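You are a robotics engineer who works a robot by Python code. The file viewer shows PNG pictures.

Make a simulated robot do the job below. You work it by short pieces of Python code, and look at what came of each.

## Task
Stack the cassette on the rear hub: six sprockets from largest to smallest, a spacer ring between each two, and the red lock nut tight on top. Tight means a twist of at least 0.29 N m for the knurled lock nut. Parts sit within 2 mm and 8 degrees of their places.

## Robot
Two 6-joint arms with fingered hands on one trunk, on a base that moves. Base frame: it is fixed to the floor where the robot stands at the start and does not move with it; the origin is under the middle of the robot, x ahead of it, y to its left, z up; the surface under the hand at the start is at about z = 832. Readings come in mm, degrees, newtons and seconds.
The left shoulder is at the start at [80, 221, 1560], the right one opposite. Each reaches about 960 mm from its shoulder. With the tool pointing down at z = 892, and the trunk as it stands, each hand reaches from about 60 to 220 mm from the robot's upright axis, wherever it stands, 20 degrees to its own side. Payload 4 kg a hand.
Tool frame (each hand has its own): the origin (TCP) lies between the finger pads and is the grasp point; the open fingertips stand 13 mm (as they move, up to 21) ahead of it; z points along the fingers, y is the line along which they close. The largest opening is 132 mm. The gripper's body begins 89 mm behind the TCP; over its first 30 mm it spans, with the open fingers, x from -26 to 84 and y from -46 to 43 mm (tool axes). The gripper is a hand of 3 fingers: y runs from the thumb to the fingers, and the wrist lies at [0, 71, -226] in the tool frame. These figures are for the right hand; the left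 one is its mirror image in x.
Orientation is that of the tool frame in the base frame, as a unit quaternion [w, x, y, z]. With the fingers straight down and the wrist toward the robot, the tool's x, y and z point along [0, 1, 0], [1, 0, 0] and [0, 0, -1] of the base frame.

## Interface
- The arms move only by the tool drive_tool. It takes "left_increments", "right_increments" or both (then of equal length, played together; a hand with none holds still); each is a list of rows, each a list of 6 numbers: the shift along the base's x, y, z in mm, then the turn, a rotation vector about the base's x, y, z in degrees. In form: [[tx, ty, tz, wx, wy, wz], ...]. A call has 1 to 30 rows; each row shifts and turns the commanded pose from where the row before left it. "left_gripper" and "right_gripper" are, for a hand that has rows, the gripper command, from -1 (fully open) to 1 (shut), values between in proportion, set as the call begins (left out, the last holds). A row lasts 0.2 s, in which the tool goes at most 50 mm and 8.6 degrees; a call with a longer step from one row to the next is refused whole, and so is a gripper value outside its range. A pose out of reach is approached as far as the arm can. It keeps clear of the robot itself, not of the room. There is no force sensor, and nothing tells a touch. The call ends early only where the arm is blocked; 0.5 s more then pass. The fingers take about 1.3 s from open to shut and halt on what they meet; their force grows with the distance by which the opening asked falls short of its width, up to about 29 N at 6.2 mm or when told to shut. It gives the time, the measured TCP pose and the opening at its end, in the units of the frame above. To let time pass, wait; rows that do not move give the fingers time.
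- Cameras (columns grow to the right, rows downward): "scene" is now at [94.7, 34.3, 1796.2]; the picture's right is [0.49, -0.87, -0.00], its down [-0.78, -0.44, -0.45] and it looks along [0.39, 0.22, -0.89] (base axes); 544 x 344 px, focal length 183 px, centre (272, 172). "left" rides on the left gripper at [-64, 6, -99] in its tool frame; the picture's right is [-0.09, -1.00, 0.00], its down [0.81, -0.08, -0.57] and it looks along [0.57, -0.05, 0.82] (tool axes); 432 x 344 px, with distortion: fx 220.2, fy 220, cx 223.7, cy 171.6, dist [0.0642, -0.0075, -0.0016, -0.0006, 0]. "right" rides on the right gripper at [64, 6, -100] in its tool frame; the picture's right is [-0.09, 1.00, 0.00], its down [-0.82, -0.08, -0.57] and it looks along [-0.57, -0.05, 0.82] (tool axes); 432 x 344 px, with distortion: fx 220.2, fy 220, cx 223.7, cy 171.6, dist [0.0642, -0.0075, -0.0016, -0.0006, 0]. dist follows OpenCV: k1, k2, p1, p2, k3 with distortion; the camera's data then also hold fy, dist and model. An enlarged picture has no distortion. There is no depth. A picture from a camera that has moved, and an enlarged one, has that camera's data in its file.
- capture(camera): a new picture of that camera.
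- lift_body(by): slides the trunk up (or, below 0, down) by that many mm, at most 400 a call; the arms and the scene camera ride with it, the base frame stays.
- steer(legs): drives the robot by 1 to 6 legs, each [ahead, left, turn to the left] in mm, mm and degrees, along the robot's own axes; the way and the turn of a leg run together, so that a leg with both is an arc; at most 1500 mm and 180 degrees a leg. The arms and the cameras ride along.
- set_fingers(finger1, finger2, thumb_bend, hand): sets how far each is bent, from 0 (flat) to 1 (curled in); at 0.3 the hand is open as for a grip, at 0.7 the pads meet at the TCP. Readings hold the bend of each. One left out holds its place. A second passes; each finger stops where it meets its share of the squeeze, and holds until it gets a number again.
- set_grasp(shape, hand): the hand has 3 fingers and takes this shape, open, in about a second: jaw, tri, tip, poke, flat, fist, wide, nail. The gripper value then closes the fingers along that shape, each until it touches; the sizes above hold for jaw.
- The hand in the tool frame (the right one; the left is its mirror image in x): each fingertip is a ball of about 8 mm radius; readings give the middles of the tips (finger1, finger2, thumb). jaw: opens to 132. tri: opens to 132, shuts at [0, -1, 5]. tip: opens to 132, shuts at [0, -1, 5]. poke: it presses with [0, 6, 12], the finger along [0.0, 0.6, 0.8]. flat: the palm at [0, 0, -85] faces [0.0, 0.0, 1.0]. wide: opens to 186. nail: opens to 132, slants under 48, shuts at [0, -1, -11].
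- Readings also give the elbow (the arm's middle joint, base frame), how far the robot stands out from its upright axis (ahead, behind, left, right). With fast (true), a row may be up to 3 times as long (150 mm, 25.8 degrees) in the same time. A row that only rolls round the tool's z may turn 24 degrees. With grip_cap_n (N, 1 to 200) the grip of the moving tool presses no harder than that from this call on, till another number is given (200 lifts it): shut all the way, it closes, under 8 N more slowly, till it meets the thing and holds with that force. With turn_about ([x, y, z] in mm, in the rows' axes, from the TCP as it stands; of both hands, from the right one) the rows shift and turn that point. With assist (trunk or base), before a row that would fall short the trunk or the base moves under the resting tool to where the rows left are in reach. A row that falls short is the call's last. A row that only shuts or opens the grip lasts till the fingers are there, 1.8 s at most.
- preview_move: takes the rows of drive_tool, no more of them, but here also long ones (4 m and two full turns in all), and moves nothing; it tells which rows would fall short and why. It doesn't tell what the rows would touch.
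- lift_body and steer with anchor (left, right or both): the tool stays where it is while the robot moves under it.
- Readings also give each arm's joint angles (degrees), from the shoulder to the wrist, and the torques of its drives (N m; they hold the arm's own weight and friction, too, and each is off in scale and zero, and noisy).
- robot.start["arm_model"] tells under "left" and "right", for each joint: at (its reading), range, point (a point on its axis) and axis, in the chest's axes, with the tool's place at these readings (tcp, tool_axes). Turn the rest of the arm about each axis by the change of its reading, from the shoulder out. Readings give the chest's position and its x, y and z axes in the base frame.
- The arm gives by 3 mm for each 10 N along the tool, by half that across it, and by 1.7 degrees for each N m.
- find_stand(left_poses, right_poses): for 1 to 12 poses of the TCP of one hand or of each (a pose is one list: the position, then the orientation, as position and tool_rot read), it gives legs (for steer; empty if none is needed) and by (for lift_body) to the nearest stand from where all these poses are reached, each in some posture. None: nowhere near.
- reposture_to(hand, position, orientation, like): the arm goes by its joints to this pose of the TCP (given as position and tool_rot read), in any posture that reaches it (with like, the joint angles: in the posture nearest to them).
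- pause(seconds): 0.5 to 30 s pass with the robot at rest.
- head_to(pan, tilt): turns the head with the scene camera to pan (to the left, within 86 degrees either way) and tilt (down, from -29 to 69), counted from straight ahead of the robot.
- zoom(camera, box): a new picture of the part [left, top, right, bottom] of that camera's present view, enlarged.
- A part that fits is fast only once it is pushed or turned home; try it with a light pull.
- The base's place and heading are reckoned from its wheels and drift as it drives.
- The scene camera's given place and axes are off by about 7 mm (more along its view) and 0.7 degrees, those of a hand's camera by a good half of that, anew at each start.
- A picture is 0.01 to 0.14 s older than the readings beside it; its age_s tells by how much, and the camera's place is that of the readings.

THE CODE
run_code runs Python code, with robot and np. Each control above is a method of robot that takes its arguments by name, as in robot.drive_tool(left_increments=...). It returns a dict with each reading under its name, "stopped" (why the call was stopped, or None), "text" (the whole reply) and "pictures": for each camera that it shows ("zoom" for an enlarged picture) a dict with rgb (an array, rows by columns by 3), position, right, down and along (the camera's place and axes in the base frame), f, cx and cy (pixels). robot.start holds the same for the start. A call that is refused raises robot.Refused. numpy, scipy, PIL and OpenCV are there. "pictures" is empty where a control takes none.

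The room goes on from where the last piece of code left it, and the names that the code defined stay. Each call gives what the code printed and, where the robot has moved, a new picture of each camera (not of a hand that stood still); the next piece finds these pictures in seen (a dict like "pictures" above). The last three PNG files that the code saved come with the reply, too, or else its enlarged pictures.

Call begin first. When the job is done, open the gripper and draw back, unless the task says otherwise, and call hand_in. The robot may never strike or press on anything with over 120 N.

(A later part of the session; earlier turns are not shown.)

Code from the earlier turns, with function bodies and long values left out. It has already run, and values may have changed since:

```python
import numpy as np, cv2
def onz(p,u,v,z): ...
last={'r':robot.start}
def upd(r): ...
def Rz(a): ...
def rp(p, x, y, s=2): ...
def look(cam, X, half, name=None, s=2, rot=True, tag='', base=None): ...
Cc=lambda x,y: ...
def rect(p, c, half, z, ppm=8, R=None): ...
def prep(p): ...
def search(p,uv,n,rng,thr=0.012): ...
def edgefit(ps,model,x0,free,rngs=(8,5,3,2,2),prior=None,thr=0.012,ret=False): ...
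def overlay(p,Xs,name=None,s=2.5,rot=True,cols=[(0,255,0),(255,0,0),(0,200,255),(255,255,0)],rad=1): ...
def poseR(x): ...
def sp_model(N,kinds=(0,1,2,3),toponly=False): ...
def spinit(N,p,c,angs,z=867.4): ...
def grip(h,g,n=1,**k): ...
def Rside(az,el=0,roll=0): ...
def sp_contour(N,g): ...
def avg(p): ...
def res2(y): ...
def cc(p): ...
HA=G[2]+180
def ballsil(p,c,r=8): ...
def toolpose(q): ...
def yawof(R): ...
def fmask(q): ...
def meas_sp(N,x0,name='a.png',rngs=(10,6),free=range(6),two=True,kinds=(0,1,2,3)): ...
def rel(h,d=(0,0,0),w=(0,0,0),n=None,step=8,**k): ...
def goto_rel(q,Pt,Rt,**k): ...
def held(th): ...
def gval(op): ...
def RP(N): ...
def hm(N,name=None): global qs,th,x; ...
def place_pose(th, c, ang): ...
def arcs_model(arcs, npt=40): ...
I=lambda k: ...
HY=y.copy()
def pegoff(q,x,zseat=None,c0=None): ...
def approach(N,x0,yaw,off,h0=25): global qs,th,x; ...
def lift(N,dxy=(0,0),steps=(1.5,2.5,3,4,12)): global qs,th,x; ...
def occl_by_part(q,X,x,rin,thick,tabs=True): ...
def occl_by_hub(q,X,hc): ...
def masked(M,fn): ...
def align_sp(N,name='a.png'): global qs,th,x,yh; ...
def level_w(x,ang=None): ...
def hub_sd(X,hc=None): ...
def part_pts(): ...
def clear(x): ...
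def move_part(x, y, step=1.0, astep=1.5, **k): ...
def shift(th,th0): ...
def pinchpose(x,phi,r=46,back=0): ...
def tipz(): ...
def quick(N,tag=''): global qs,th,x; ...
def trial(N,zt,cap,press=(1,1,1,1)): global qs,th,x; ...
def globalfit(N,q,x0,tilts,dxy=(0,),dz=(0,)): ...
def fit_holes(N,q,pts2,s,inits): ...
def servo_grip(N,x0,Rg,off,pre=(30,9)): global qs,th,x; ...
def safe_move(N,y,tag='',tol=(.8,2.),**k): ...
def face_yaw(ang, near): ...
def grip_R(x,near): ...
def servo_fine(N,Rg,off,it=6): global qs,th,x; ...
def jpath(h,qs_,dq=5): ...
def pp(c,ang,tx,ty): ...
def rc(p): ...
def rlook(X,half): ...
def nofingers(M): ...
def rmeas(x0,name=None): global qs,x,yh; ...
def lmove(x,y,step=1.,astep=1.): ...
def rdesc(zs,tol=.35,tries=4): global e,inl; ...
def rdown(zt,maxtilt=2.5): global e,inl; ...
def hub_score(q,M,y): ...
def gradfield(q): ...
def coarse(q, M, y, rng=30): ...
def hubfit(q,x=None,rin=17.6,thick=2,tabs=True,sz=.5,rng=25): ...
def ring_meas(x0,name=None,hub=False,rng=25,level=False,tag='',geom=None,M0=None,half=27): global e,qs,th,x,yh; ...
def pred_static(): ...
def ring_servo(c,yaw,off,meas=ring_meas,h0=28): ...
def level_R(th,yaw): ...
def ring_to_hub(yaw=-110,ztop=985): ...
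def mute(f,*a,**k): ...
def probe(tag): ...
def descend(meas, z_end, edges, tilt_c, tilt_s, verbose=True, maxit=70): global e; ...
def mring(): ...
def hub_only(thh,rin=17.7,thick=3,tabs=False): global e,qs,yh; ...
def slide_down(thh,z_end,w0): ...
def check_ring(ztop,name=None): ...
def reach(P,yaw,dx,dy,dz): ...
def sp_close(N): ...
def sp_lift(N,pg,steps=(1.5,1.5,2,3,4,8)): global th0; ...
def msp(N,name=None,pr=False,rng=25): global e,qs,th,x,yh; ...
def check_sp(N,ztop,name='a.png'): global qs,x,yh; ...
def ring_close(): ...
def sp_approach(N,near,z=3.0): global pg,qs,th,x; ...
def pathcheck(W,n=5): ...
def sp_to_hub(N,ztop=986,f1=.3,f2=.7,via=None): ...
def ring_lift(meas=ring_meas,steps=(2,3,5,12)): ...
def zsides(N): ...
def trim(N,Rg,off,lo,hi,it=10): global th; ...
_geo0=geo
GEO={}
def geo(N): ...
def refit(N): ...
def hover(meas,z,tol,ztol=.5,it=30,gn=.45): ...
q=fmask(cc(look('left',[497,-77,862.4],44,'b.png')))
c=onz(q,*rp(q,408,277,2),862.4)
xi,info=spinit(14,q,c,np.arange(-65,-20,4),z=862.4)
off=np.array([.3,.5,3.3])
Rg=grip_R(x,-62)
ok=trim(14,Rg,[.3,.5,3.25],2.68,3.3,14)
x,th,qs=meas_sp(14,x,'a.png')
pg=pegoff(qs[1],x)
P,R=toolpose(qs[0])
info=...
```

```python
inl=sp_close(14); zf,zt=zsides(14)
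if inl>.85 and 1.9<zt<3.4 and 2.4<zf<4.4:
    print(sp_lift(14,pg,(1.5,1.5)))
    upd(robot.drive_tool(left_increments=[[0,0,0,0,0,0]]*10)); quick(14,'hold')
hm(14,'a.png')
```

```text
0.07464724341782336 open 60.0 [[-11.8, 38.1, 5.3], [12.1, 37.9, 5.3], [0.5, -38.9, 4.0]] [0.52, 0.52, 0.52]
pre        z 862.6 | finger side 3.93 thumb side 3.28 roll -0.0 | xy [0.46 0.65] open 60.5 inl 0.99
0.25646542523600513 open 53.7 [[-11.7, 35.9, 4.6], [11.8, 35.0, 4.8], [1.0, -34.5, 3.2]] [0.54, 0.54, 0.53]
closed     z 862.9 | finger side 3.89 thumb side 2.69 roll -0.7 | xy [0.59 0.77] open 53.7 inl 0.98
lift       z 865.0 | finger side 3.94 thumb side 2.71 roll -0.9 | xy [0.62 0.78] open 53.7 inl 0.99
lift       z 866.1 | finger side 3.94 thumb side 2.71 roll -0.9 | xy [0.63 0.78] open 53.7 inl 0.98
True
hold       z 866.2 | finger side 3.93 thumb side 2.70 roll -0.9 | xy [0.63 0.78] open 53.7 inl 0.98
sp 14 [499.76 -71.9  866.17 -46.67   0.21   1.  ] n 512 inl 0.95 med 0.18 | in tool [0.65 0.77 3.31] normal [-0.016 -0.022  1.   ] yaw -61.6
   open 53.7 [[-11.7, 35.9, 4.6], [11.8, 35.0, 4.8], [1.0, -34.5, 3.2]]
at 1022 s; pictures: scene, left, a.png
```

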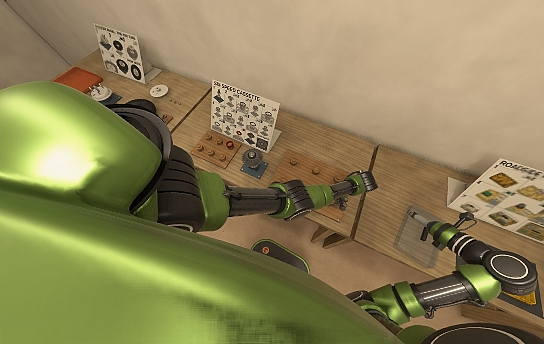

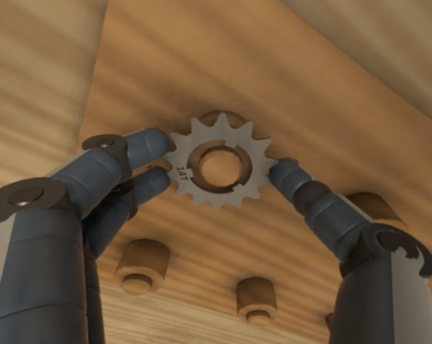

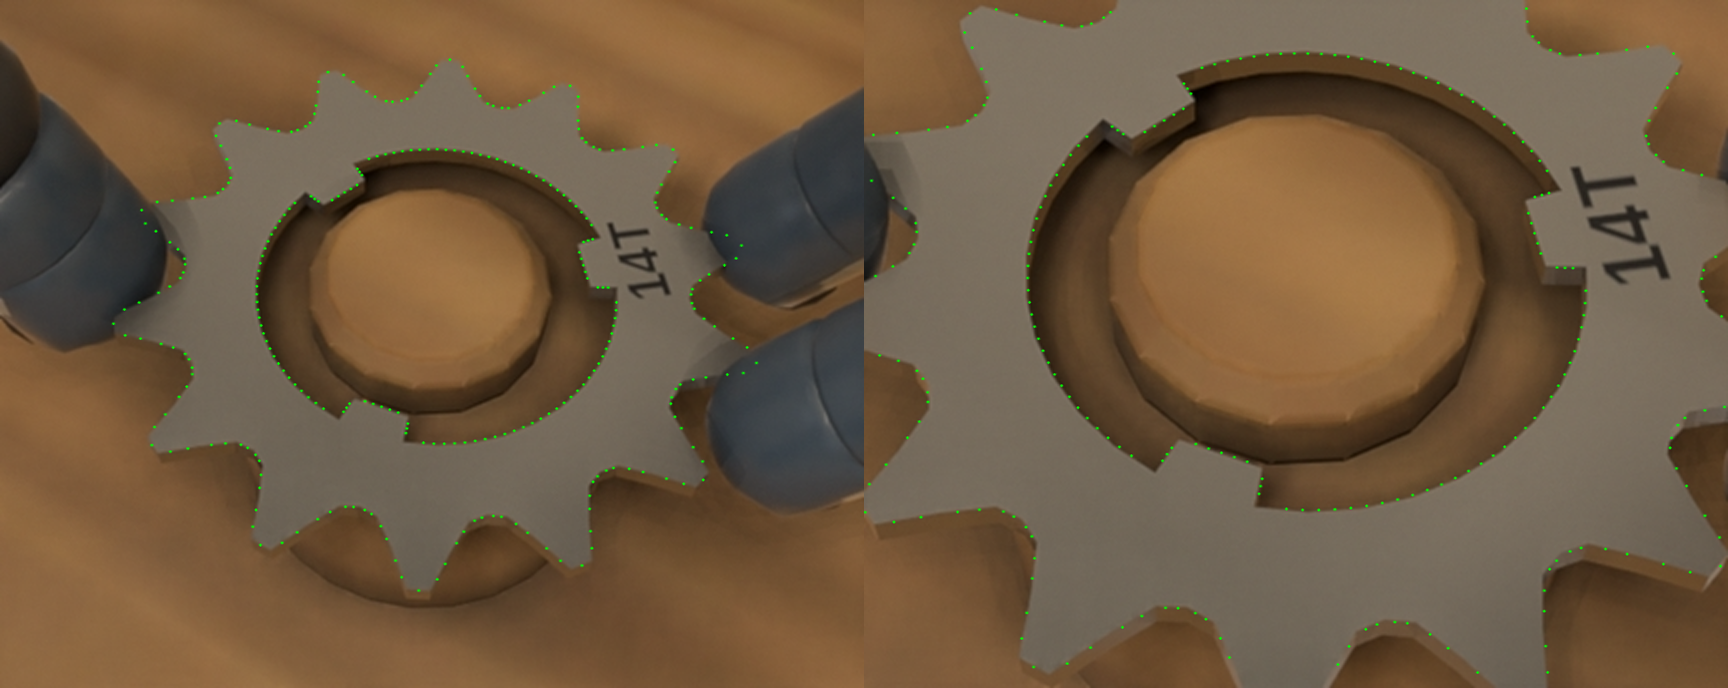

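```python
assert sp_lift(14,pg,(3,4))
th0=th
for a in (-67,-88,-109):
    assert safe_move(14,np.r_[pg[:2],874,a,0,0],'turn',step=2,astep=2.5)
hm(14,'a.png'); pg2=pegoff(qs[1],x,862.6,pg[:2])
```

```text
lift       z 869.1 | finger side 3.98 thumb side 2.75 roll -0.9 | xy [0.67 0.79] open 53.7 inl 0.98
lift       z 874.4 | finger side 3.98 thumb side 2.75 roll -0.9 | xy [0.66 0.78] open 53.7 inl 0.98
turn       z 874.0 | finger side 3.96 thumb side 2.73 roll -0.9 | xy [0.65 0.77] open 53.7 inl 0.98
turn       z 872.7 | finger side 3.79 thumb side 3.21 roll 0.3 | xy [0.56 0.11] open 53.4 inl 0.99
turn       z 874.1 | finger side 3.87 thumb side 3.25 roll 0.4 | xy [0.58 0.1 ] open 53.4 inl 1.00
sp 14 [ 498.16  -70.71  874.1  -108.91    0.05   -0.22] n 509 inl 0.98 med 0.17 | in tool [0.59 0.09 3.54] normal [ 0.007 -0.011  1.   ] yaw -123.9
   open 53.4 [[-11.7, 34.0, 5.4], [12.5, 33.9, 4.6], [0.1, -36.0, 4.2]]
   peg [498.63 -70.46 862.6 ] n 39 inl 0.85 med 0.41 part-peg [-0.47 -0.25]
at 1031 s; pictures: scene, left, a.png
```

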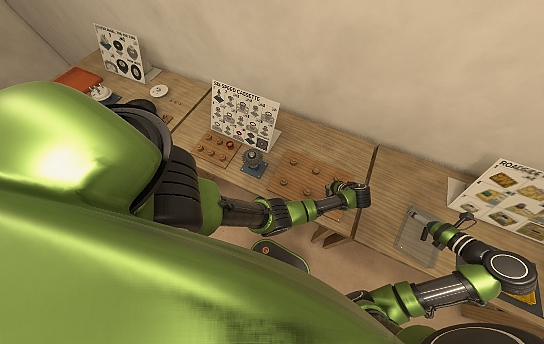

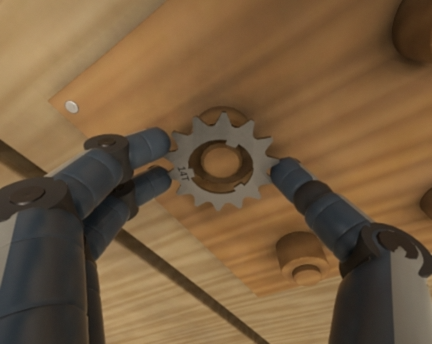

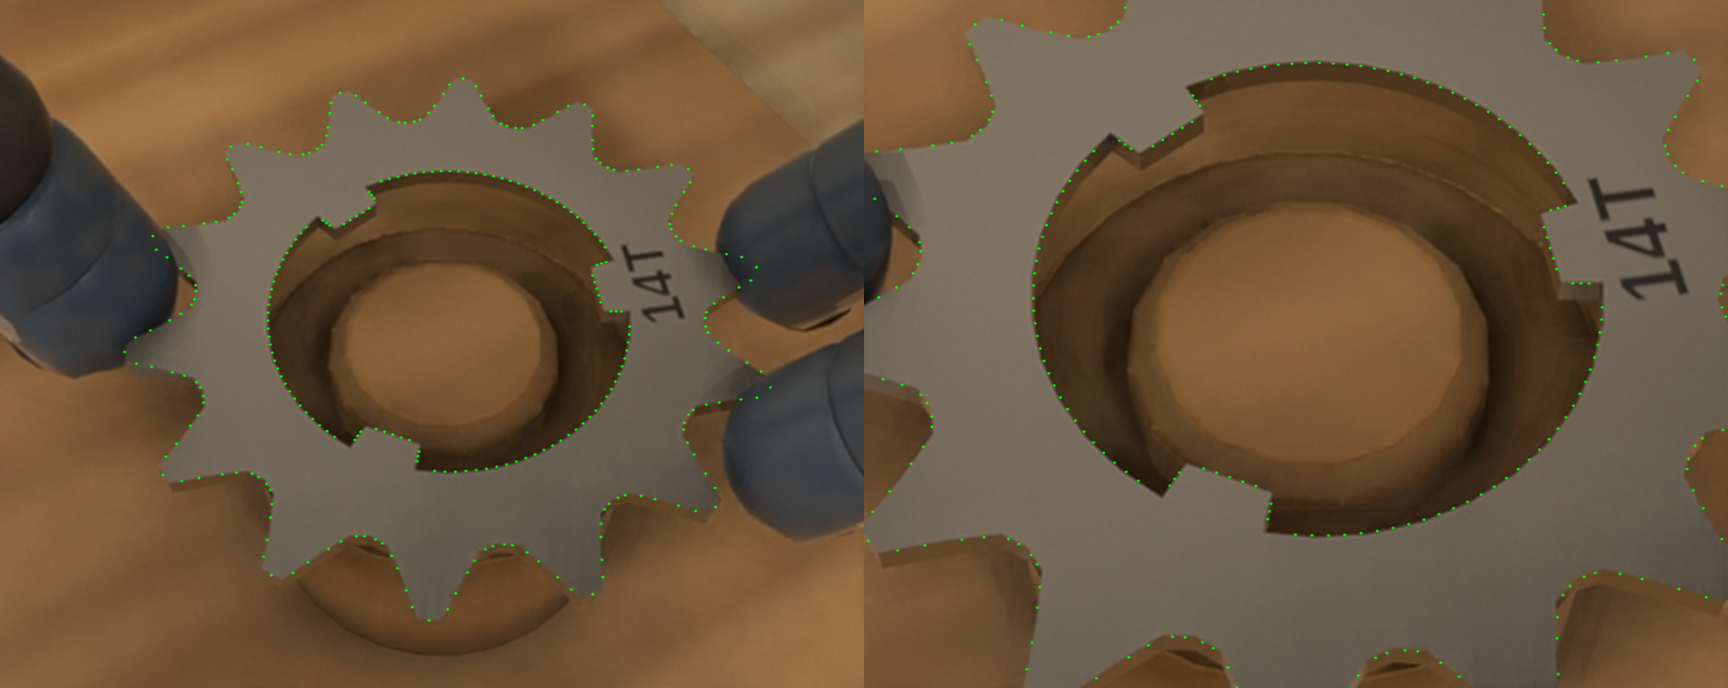

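```python
th0=th
for z in (869,866,863.8):
    assert safe_move(14,np.r_[pg2[:2],z,-109,0,0],'lower',step=1)
grip('left',gval(74),2); upd(robot.pause(seconds=.6))
x,th,qs=meas_sp(14,np.r_[x[:2],862.6,x[3],0,0],None,rngs=(8,5),two=False)
Rg=grip_R(x,-64); off=np.array([.3,.5,3.3])
rel('left',[0,0,12],step=4); q=cc(look('left',x[:3],30))
goto_rel(q,x[:3]-Rg@off+[0,0,10],Rg,step=5)
x,th,qs=meas_sp(14,x,None,rngs=(14,8,5),two=False)
Rg=grip_R(x,-64); print(servo_fine(14,Rg,off,3)); ok=trim(14,Rg,[.3,.5,3.15],2.6,3.15,16); print(ok)
x,th,qs=meas_sp(14,x,'a.png'); pg=pegoff(qs[1],x); print(last['r']['left_joint angles'])
```

```text
lower      z 868.9 | finger side 3.85 thumb side 3.23 roll 0.4 | xy [0.58 0.1 ] open 53.4 inl 0.99
lower      z 865.2 | finger side 3.82 thumb side 3.21 roll 0.4 | xy [0.55 0.1 ] open 53.4 inl 0.99
lower      z 864.5 | finger side 3.83 thumb side 3.24 roll 0.4 | xy [0.58 0.11] open 53.4 inl 0.99
-0.1212121212121211 open 72.3 [[-11.6, 44.7, 5.2], [12.3, 44.0, 4.3], [0.7, -45.7, 4.2]] [0.48, 0.48, 0.48]
sp 14 [ 498.34  -70.57  862.2  -108.81    0.01   -0.11] n 305 inl 1.00 med 0.11 | in tool [0.71 0.05 5.3 ] normal [ 0.005 -0.008  1.   ] yaw -124.0
yaw -63.8
 move [-1.31 -0.51 -5.19] [-0.17 -0.26 60.19]
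sp 14 [ 498.68  -70.54  862.93 -108.8     0.03   -0.07] n 305 inl 1.00 med 0.09 | in tool [ 0.83  1.15 11.7 ] normal [-0.002 -0.009  1.   ] yaw -63.7
yaw -63.8
servo      z 862.8 | finger side 4.64 thumb side 4.11 roll -0.1 | xy [-0.17  0.72] open 72.3 inl 0.98
servo      z 862.5 | finger side 3.75 thumb side 3.25 roll -0.1 | xy [-0.23  0.55] open 72.3 inl 0.99
servo      z 863.0 | finger side 3.43 thumb side 3.01 roll -0.0 | xy [ 0.31 -0.1 ] open 72.3 inl 0.98
True
trim       z 863.0 | finger side 3.15 thumb side 2.71 roll -0.0 | xy [ 0.56 -0.23] open 72.3 inl 0.98
trim       z 863.1 | finger side 3.98 thumb side 3.58 roll 0.4 | xy [1.12 0.15] open 72.3 inl 0.98
trim       z 862.5 | finger side 4.03 thumb side 3.26 roll -0.1 | xy [0.56 1.33] open 72.3 inl 0.98
trim       z 862.4 | finger side 3.01 thumb side 2.27 roll -0.1 | xy [-0.19  0.22] open 72.3 inl 0.98
trim       z 862.4 | finger side 2.54 thumb side 2.34 roll 0.0 | xy [0.62 0.98] open 72.3 inl 0.98
trim       z 862.3 | finger side 3.19 thumb side 2.61 roll -0.0 | xy [0.02 0.07] open 72.3 inl 0.98
True
sp 14 [ 498.75  -70.54  862.37 -108.85    0.05   -0.13] n 537 inl 0.95 med 0.18 | in tool [0.   0.06 2.87] normal [-0.   -0.01  1.  ] yaw -63.7
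   peg [499.67 -71.31 862.37] n 40 inl 0.72 med 0.41 part-peg [-0.92  0.78]
[-39.7, 34.8, 0.0, 39.2, -16.0, -110.0, -24.5]
at 1047 s; pictures: scene, left, a.png
```

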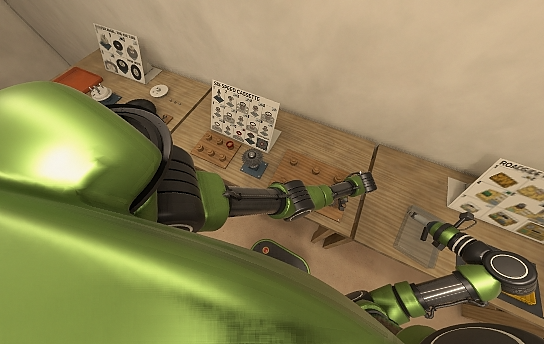

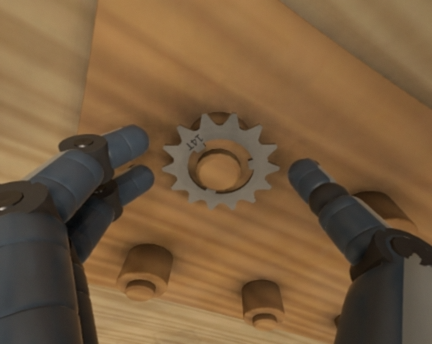

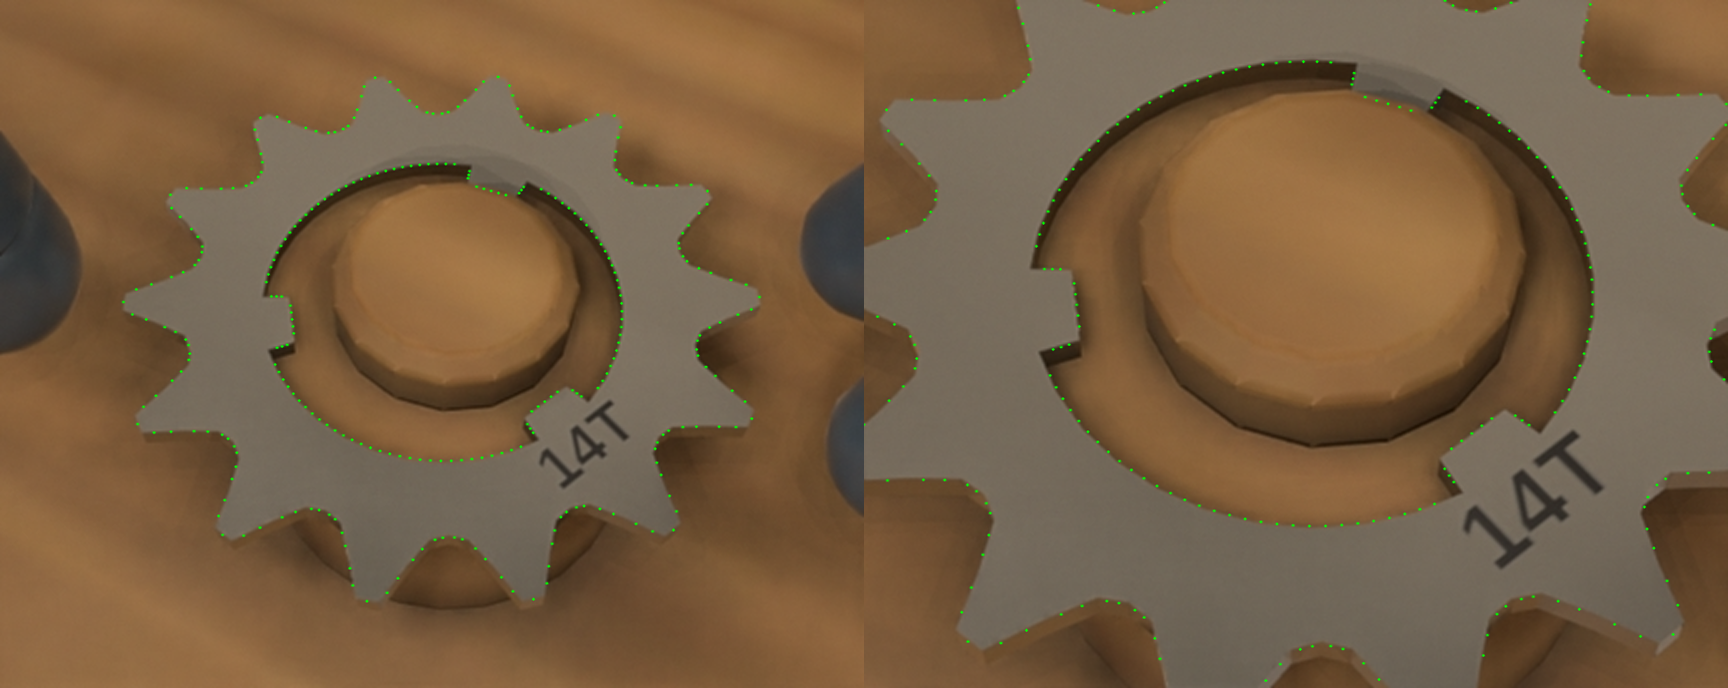

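```python
inl=sp_close(14); zf,zt=zsides(14)
if inl>.85 and 2.1<zt<3.4 and 2.6<zf<4.4:
    print(sp_lift(14,pg,(1.5,1.5)))
    upd(robot.drive_tool(left_increments=[[0,0,0,0,0,0]]*10)); quick(14,'hold')
hm(14,'a.png')
```

```text
0.07464724341782336 open 60.8 [[-10.8, 38.2, 5.5], [12.1, 38.7, 6.7], [-0.2, -39.1, 4.3]] [0.52, 0.51, 0.52]
pre        z 862.4 | finger side 3.16 thumb side 2.56 roll -0.0 | xy [-0.09  0.81] open 61.3 inl 1.00
0.25646542523600513 open 53.7 [[-12.0, 35.5, 5.0], [11.3, 34.7, 4.6], [-0.9, -35.5, 3.9]] [0.54, 0.54, 0.53]
closed     z 862.7 | finger side 2.99 thumb side 1.90 roll -0.5 | xy [0.16 0.73] open 53.6 inl 0.99
sp 14 [ 499.29  -71.07  862.75 -108.88    0.34    0.54] n 508 inl 0.97 med 0.20 | in tool [0.17 0.72 2.43] normal [-0.008 -0.02   1.   ] yaw -63.7
   open 53.6 [[-12.0, 35.5, 5.0], [11.3, 34.7, 4.6], [-0.9, -35.5, 3.9]]
at 1050 s; pictures: scene, left, a.png
```

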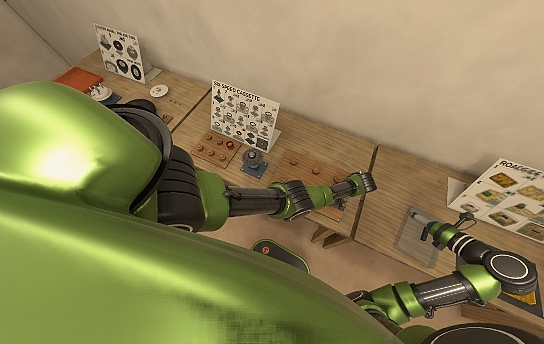

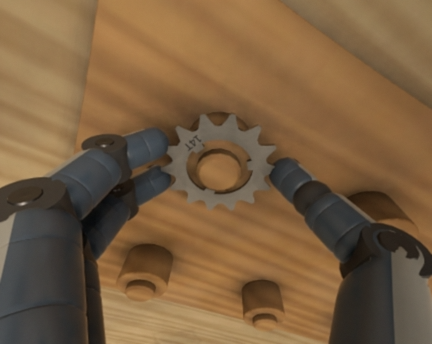

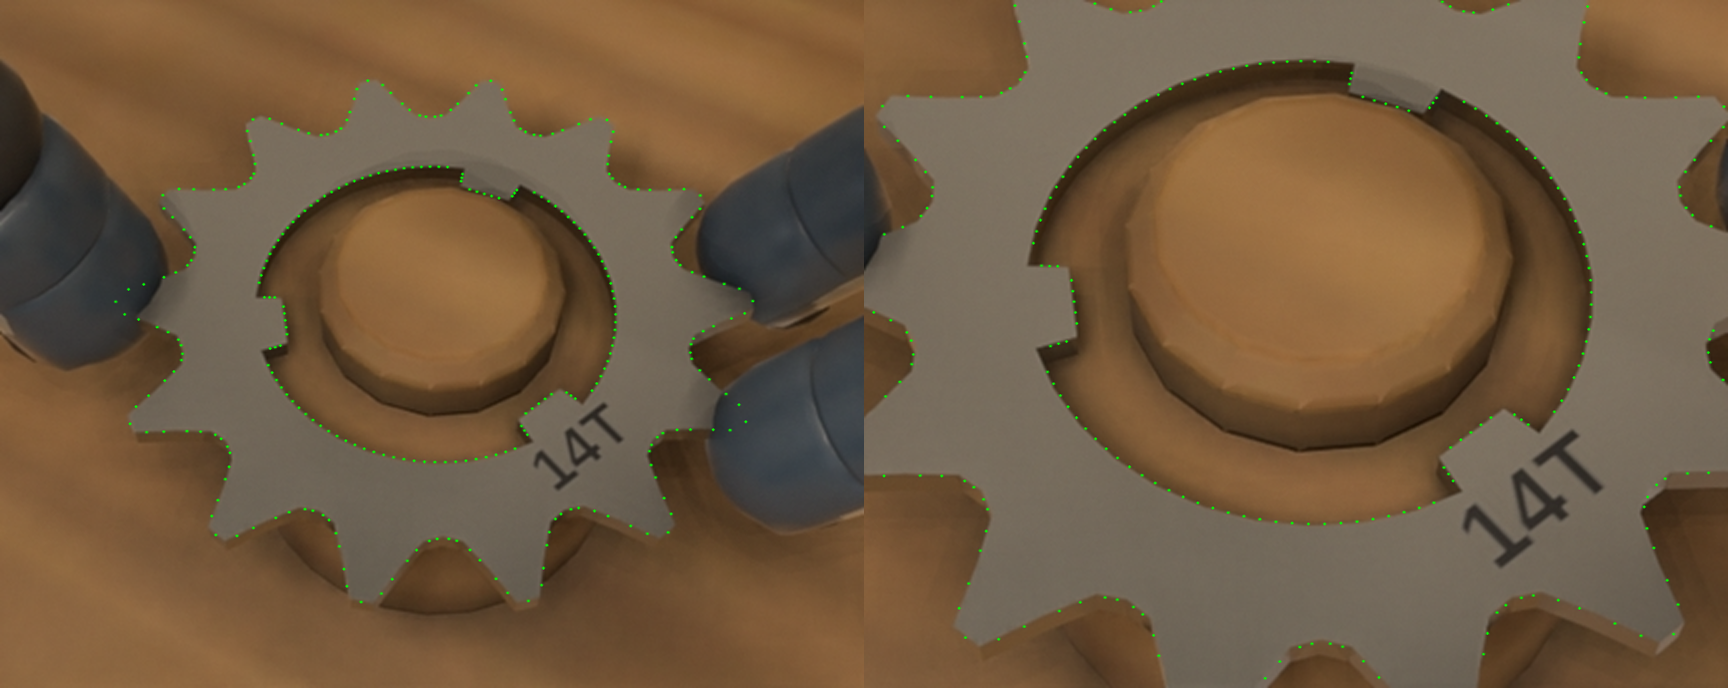

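```python
grip('left',gval(70),2); upd(robot.pause(seconds=.5))
x,th,qs=meas_sp(14,x,None,rngs=(8,5),two=False)
Rg=grip_R(x,-64); ok=trim(14,Rg,[.3,.5,3.5],2.95,3.4,20); print(ok)
if ok:
    inl=sp_close(14); zf,zt=zsides(14)
    if inl>.85 and 2.2<zt<3.4 and 2.6<zf<4.4:
        print(sp_lift(14,pg,(1.5,1.5)))
        upd(robot.drive_tool(left_increments=[[0,0,0,0,0,0]]*10)); quick(14,'hold')
hm(14,'a.png')
```

```text
-0.06060606060606055 open 68.6 [[-11.8, 43.1, 4.1], [12.0, 43.2, 5.1], [-0.3, -44.5, 3.9]] [0.49, 0.49, 0.48]
sp 14 [ 499.2   -70.93  862.34 -108.98    0.04   -0.11] n 305 inl 1.00 med 0.09 | in tool [0.15 0.55 2.89] normal [-0.   -0.01  1.  ] yaw -63.8
yaw -64.0
trim       z 863.3 | finger side 4.19 thumb side 3.59 roll -0.0 | xy [0.6  0.94] open 68.6 inl 1.00
trim       z 863.3 | finger side 4.27 thumb side 3.71 roll -0.0 | xy [0.76 1.04] open 68.6 inl 1.00
trim       z 863.1 | finger side 3.53 thumb side 3.03 roll 0.0 | xy [1.24 0.82] open 68.6 inl 1.00
trim       z 863.2 | finger side 3.47 thumb side 2.96 roll 0.0 | xy [1.14 0.86] open 68.6 inl 1.00
trim       z 862.1 | finger side 3.12 thumb side 2.75 roll 0.1 | xy [-0.32  0.23] open 68.6 inl 1.00
trim       z 862.2 | finger side 4.46 thumb side 3.98 roll 0.0 | xy [-0.16  0.23] open 68.6 inl 1.00
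trim       z 862.6 | finger side 3.71 thumb side 3.33 roll 0.1 | xy [0.57 0.8 ] open 68.6 inl 1.00
trim       z 862.6 | finger side 3.57 thumb side 3.20 roll 0.1 | xy [0.73 0.89] open 68.6 inl 1.00
trim       z 862.8 | finger side 3.33 thumb side 3.05 roll 0.1 | xy [ 1.19 -0.25] open 68.6 inl 1.00
trim       z 862.7 | finger side 4.34 thumb side 3.65 roll 0.1 | xy [0.75 0.65] open 68.6 inl 1.00
trim       z 862.7 | finger side 4.36 thumb side 3.66 roll 0.1 | xy [0.37 0.41] open 68.6 inl 1.00
trim       z 863.5 | finger side 3.67 thumb side 3.14 roll -0.2 | xy [-0.28  1.35] open 68.6 inl 1.00
trim       z 862.7 | finger side 3.78 thumb side 3.26 roll -0.2 | xy [ 0.05 -0.02] open 68.6 inl 1.00
True
0.07464724341782336 open 60.5 [[-12.1, 37.1, 5.1], [12.7, 37.9, 5.0], [0.4, -38.9, 4.0]] [0.52, 0.52, 0.51]
pre        z 862.6 | finger side 3.97 thumb side 3.45 roll -0.2 | xy [-0.53  0.99] open 60.5 inl 1.00
0.25646542523600513 open 53.8 [[-12.3, 35.2, 5.1], [12.0, 34.7, 5.4], [0.5, -35.5, 3.0]] [0.53, 0.54, 0.53]
closed     z 862.6 | finger side 3.96 thumb side 3.43 roll -0.2 | xy [-0.33  0.5 ] open 53.5 inl 1.00
sp 14 [ 499.7   -71.09  862.66 -109.1     0.08   -0.01] n 494 inl 0.95 med 0.19 | in tool [-0.33  0.49  3.68] normal [-0.003 -0.01   1.   ] yaw -64.1
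   open 53.5 [[-12.3, 35.2, 5.1], [12.1, 33.9, 5.0], [-0.1, -34.4, 4.1]]
at 1062 s; pictures: scene, a.png
```

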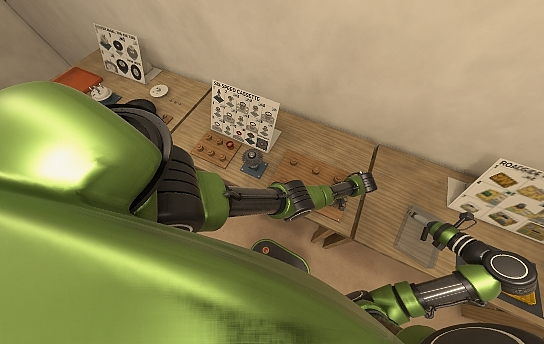

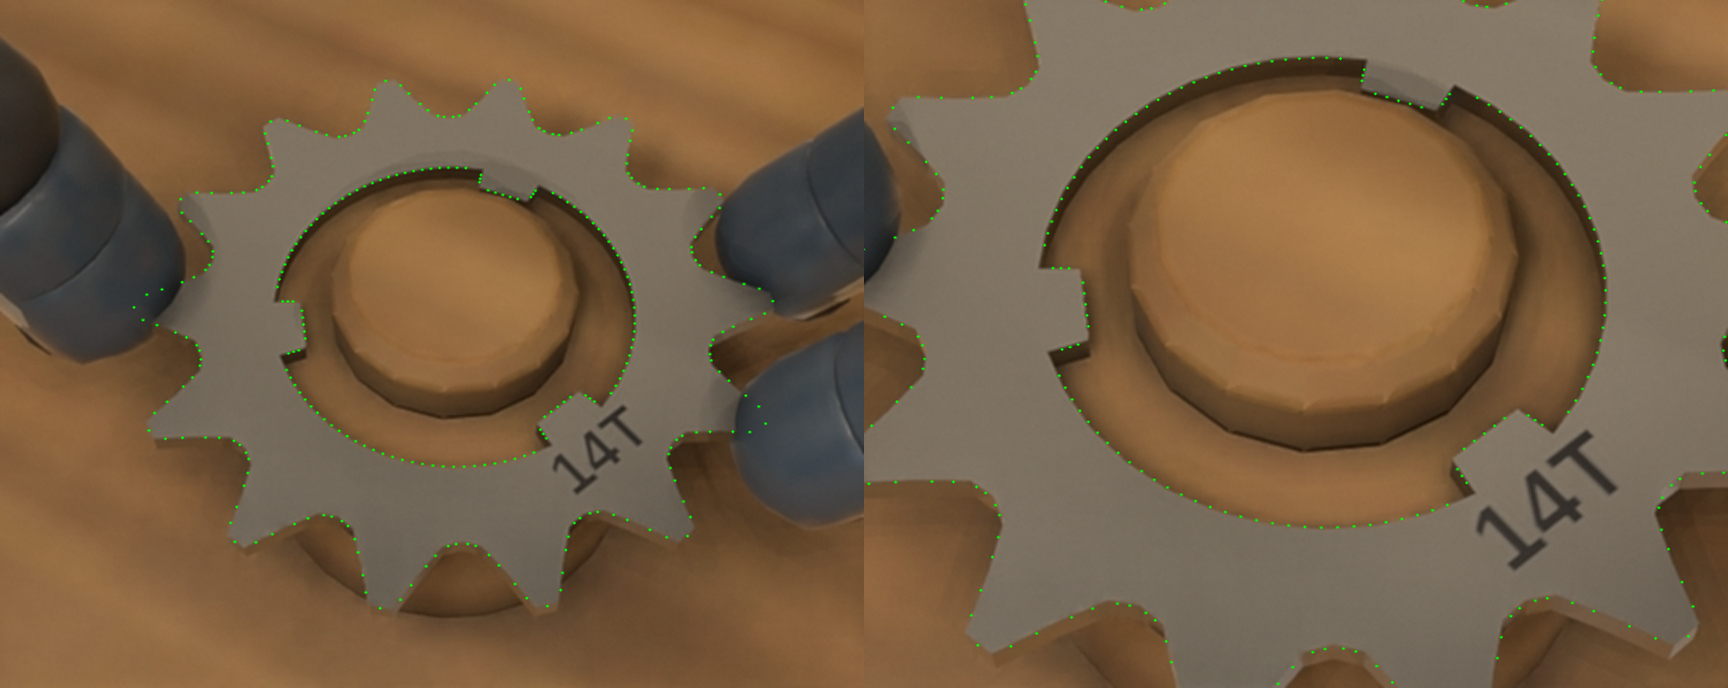

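```python
ok=sp_lift(14,pg,(1.5,1.5))
if ok:
    upd(robot.drive_tool(left_increments=[[0,0,1,0,0,0],[0,0,-1,0,0,0]]*8)); quick(14,'shake'); print(np.round(shift(th,th0),2))
    ok=sp_lift(14,pg,(3,3))
    for a in (-125,-140):
        ok=ok and safe_move(14,np.r_[pg[:2],874,a,0,0],'turn',step=2,astep=2.5)
print(ok)
```

```text
lift       z 863.5 | finger side 4.03 thumb side 3.57 roll 0.1 | xy [-0.31  0.49] open 53.5 inl 1.00
lift       z 865.8 | finger side 4.05 thumb side 3.57 roll 0.1 | xy [-0.31  0.47] open 53.5 inl 1.00
shake      z 864.9 | finger side 4.06 thumb side 3.62 roll 0.1 | xy [-0.31  0.47] open 53.5 inl 1.00
[0.17 0.3 ]
lift       z 868.0 | finger side 4.06 thumb side 3.61 roll 0.1 | xy [-0.29  0.46] open 53.5 inl 0.99
lift       z 871.6 | finger side 4.09 thumb side 3.63 roll 0.1 | xy [-0.29  0.47] open 53.5 inl 0.99
turn       z 872.4 | finger side 4.07 thumb side 3.67 roll 0.1 | xy [-0.28  0.45] open 53.5 inl 0.99
turn       z 875.2 | finger side 4.09 thumb side 3.70 roll 0.1 | xy [-0.28  0.46] open 53.5 inl 0.99
True
at 1073 s; pictures: scene, left, 3480_zoom.png, 3483_zoom.png, 3486_zoom.png
```

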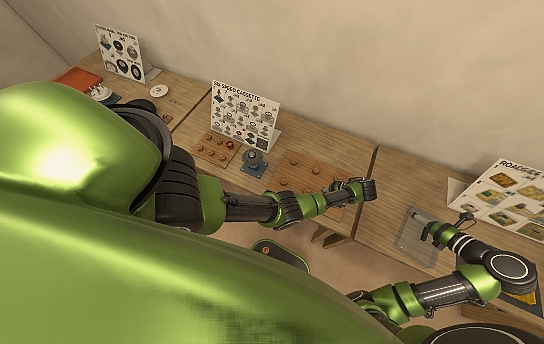

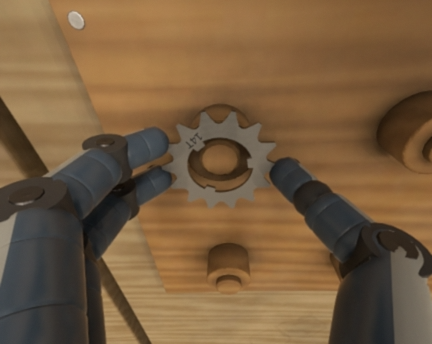

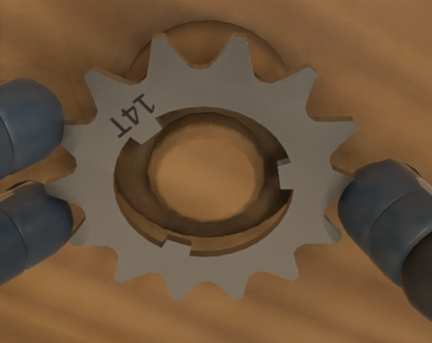

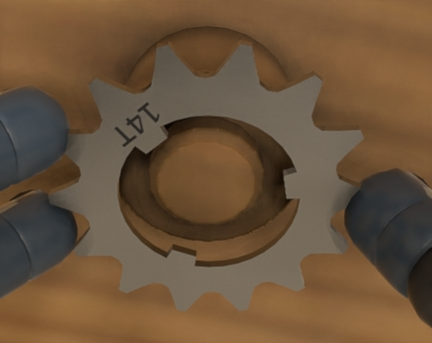

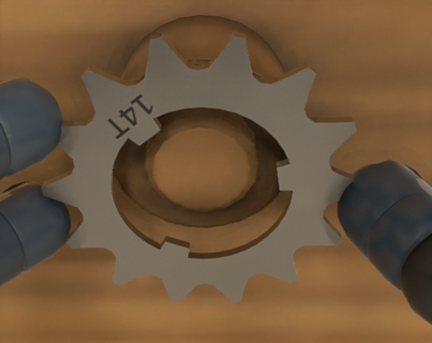

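```python
th0=th
for z in (869,865.5,863.8):
    safe_move(14,np.r_[pg[:2]+[-.5,.3],z,-140,0,0],'lower',step=1.5)
grip('left',gval(70),2); upd(robot.pause(seconds=.6))
x,th,qs=meas_sp(14,np.r_[x[:2],862.6,x[3],0,0],None,rngs=(8,5),two=False)
Rg=grip_R(x,-95); print(servo_fine(14,Rg,[.3,.5,3.2],2)); ok=trim(14,Rg,[.3,.5,3.2],2.8,3.1,24); print(ok)
x,th,qs=meas_sp(14,x,'a.png'); pg=pegoff(qs[1],x)
```

```text
lower      z 868.9 | finger side 4.08 thumb side 3.73 roll 0.1 | xy [-0.28  0.47] open 53.5 inl 0.99
lower      z 865.1 | finger side 4.07 thumb side 3.71 roll 0.1 | xy [-0.29  0.46] open 53.5 inl 0.98
lower      z 866.3 | finger side 4.07 thumb side 3.72 roll 0.1 | xy [-0.29  0.46] open 53.5 inl 1.00
-0.06060606060606055 open 69.3 [[-12.3, 43.2, 4.8], [12.4, 42.5, 5.3], [-0.3, -44.5, 4.3]] [0.49, 0.49, 0.49]
sp 14 [ 498.36  -71.1   863.79 -140.21   -0.01   -0.06] n 302 inl 0.99 med 0.09 | in tool [-0.32  0.3   6.29] normal [ 0.005 -0.008  1.   ] yaw -94.9
yaw -95.2
servo      z 862.8 | finger side 3.31 thumb side 2.76 roll -0.4 | xy [-0.97  1.  ] open 69.3 inl 1.00
servo      z 862.7 | finger side 3.31 thumb side 2.83 roll -0.3 | xy [-0.22 -0.08] open 69.3 inl 1.00
True
trim       z 861.9 | finger side 3.67 thumb side 3.05 roll -0.0 | xy [ 0.48 -0.3 ] open 69.3 inl 0.99
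trim       z 862.8 | finger side 3.69 thumb side 2.97 roll 0.2 | xy [ 0.84 -0.05] open 69.3 inl 0.99
True
sp 14 [ 498.83  -70.63  862.79 -140.22    0.05   -0.09] n 529 inl 0.97 med 0.17 | in tool [ 0.85 -0.06  3.32] normal [ 0.003 -0.013  1.   ] yaw -95.0
   peg [500.05 -70.63 862.79] n 40 inl 0.68 med 0.42 part-peg [-1.22  0.  ]
at 1080 s; pictures: scene, left, a.png
```

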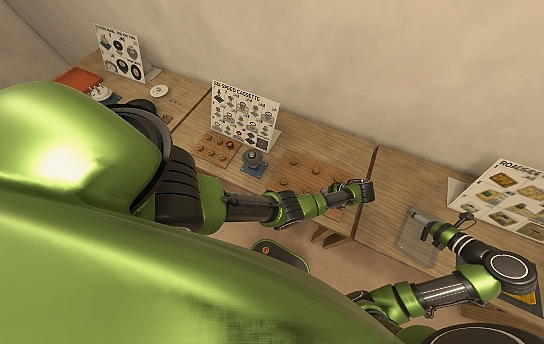

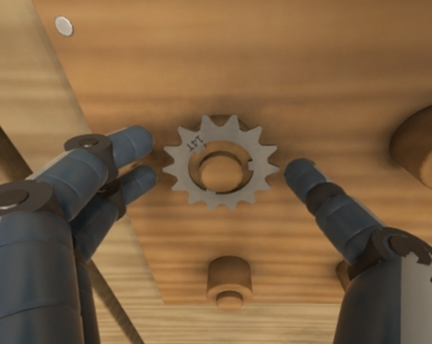

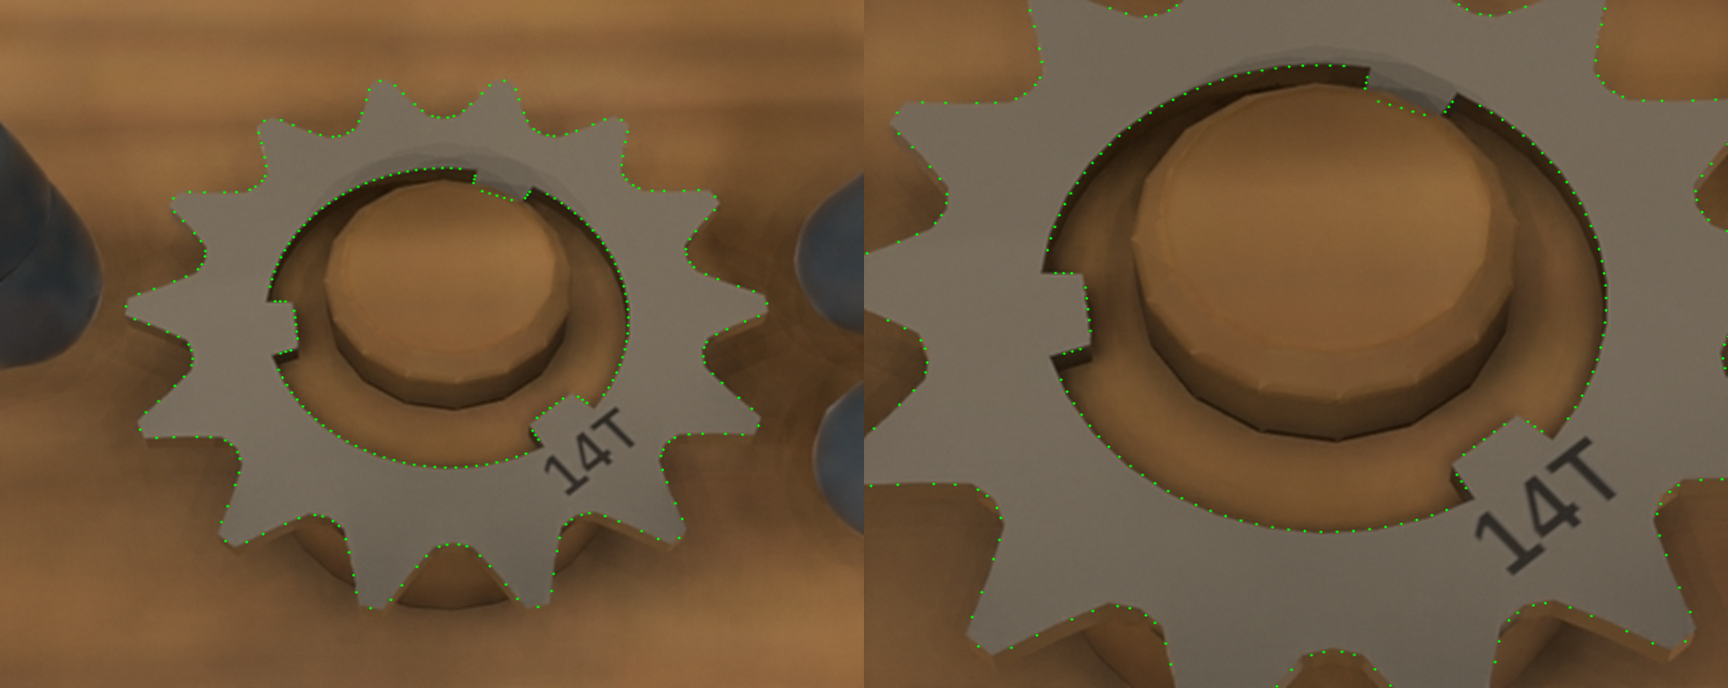

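```python
inl=sp_close(14); zf,zt=zsides(14)
if inl>.85 and 2.15<zt<3.2 and 2.6<zf<4.3:
    ok=sp_lift(14,pg,(1.5,1.5))
    upd(robot.drive_tool(left_increments=[[0,0,1,0,0,0],[0,0,-1,0,0,0]]*8)); quick(14,'shake'); print(np.round(shift(th,th0),2))
    print(ok and sp_lift(14,pg,(3,4,8)))
```

```text
0.07464724341782336 open 60.7 [[-11.8, 38.0, 5.2], [11.8, 37.8, 4.8], [0.1, -38.8, 4.5]] [0.52, 0.52, 0.52]
pre        z 862.8 | finger side 3.64 thumb side 2.94 roll 0.2 | xy [0.88 0.53] open 60.9 inl 0.99
0.25646542523600513 open 53.3 [[-12.7, 34.7, 4.7], [12.1, 35.2, 5.0], [-0.3, -34.9, 4.6]] [0.54, 0.54, 0.54]
closed     z 863.2 | finger side 3.37 thumb side 2.27 roll 0.6 | xy [0.64 0.61] open 53.4 inl 0.99
lift       z 864.2 | finger side 3.38 thumb side 2.29 roll 0.6 | xy [0.66 0.62] open 53.4 inl 1.00
lift       z 865.9 | finger side 3.38 thumb side 2.27 roll 0.6 | xy [0.67 0.61] open 53.4 inl 1.00
shake      z 866.7 | finger side 3.37 thumb side 2.27 roll 0.6 | xy [0.67 0.61] open 53.4 inl 0.99
[0.03 0.02]
lift       z 868.9 | finger side 3.40 thumb side 2.28 roll 0.6 | xy [0.68 0.62] open 53.4 inl 0.99
lift       z 872.0 | finger side 3.41 thumb side 2.30 roll 0.6 | xy [0.7  0.63] open 53.4 inl 0.99
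lift       z 880.8 | finger side 3.39 thumb side 2.30 roll 0.5 | xy [0.72 0.56] open 53.4 inl 1.00
True
at 1092 s; pictures: scene, left, 3537_zoom.png, 3540_zoom.png, 3543_zoom.png
```

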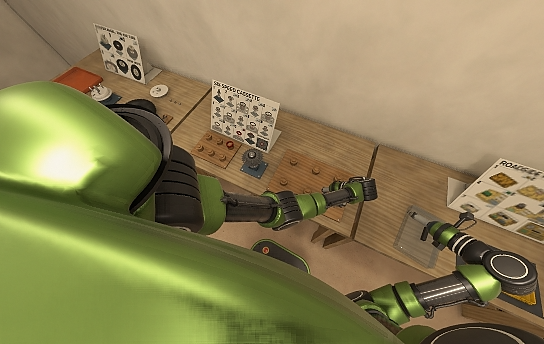

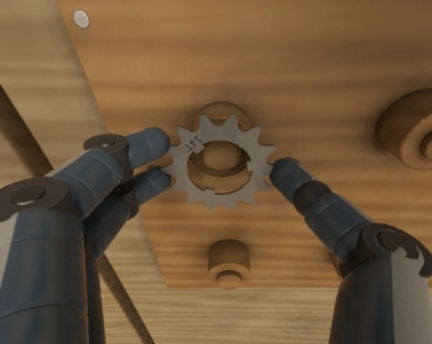

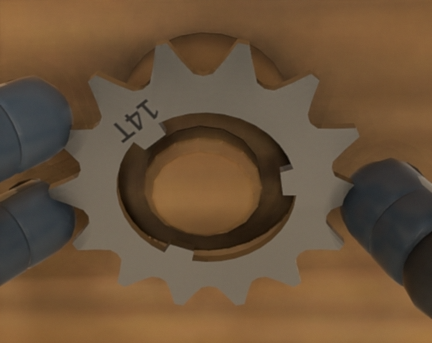

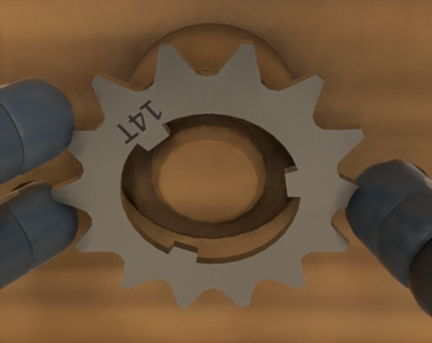

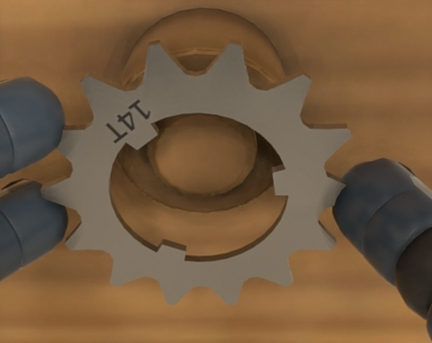

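```python
inl=sp_to_hub(14,ztop=985,f1=.4,f2=.9); print(np.round(shift(th,th0),2),x[:6].round(2)); th0=th
if inl>.75:
    print(safe_move(14,np.r_[HY[:2],977,HA,0,0],'down',step=3)); print(msp(14,'a.png',rng=45))
```

```text
path worst 0.0 max joints [ 43.  27.   0. 113.  40. 106. 150.] end [  17.    0.    0.  109.  -20.  -76. -149.]
at hub     z 985.1 | finger side 3.22 thumb side 2.33 roll 0.1 | xy [0.78 0.48] open 53.4 inl 0.94
[0.18 0.59] [ 491.86  383.55  985.07 -176.69    0.27    0.24]
down       z 976.9 | finger side 3.26 thumb side 2.41 roll 0.1 | xy [0.83 0.47] open 53.4 inl 0.95
True
off [0.27 0.78] top z 976.23 ang -0.27 tilt [0.17 0.12] | tool [0.86 0.46 2.84] open 53.4 | n 518 inl 0.87 med 0.31 | hub [-0.33 -1.55  0.68] n 129 inl 0.98 med 0.12
0.87
at 1104 s; pictures: scene, left, a.png
```

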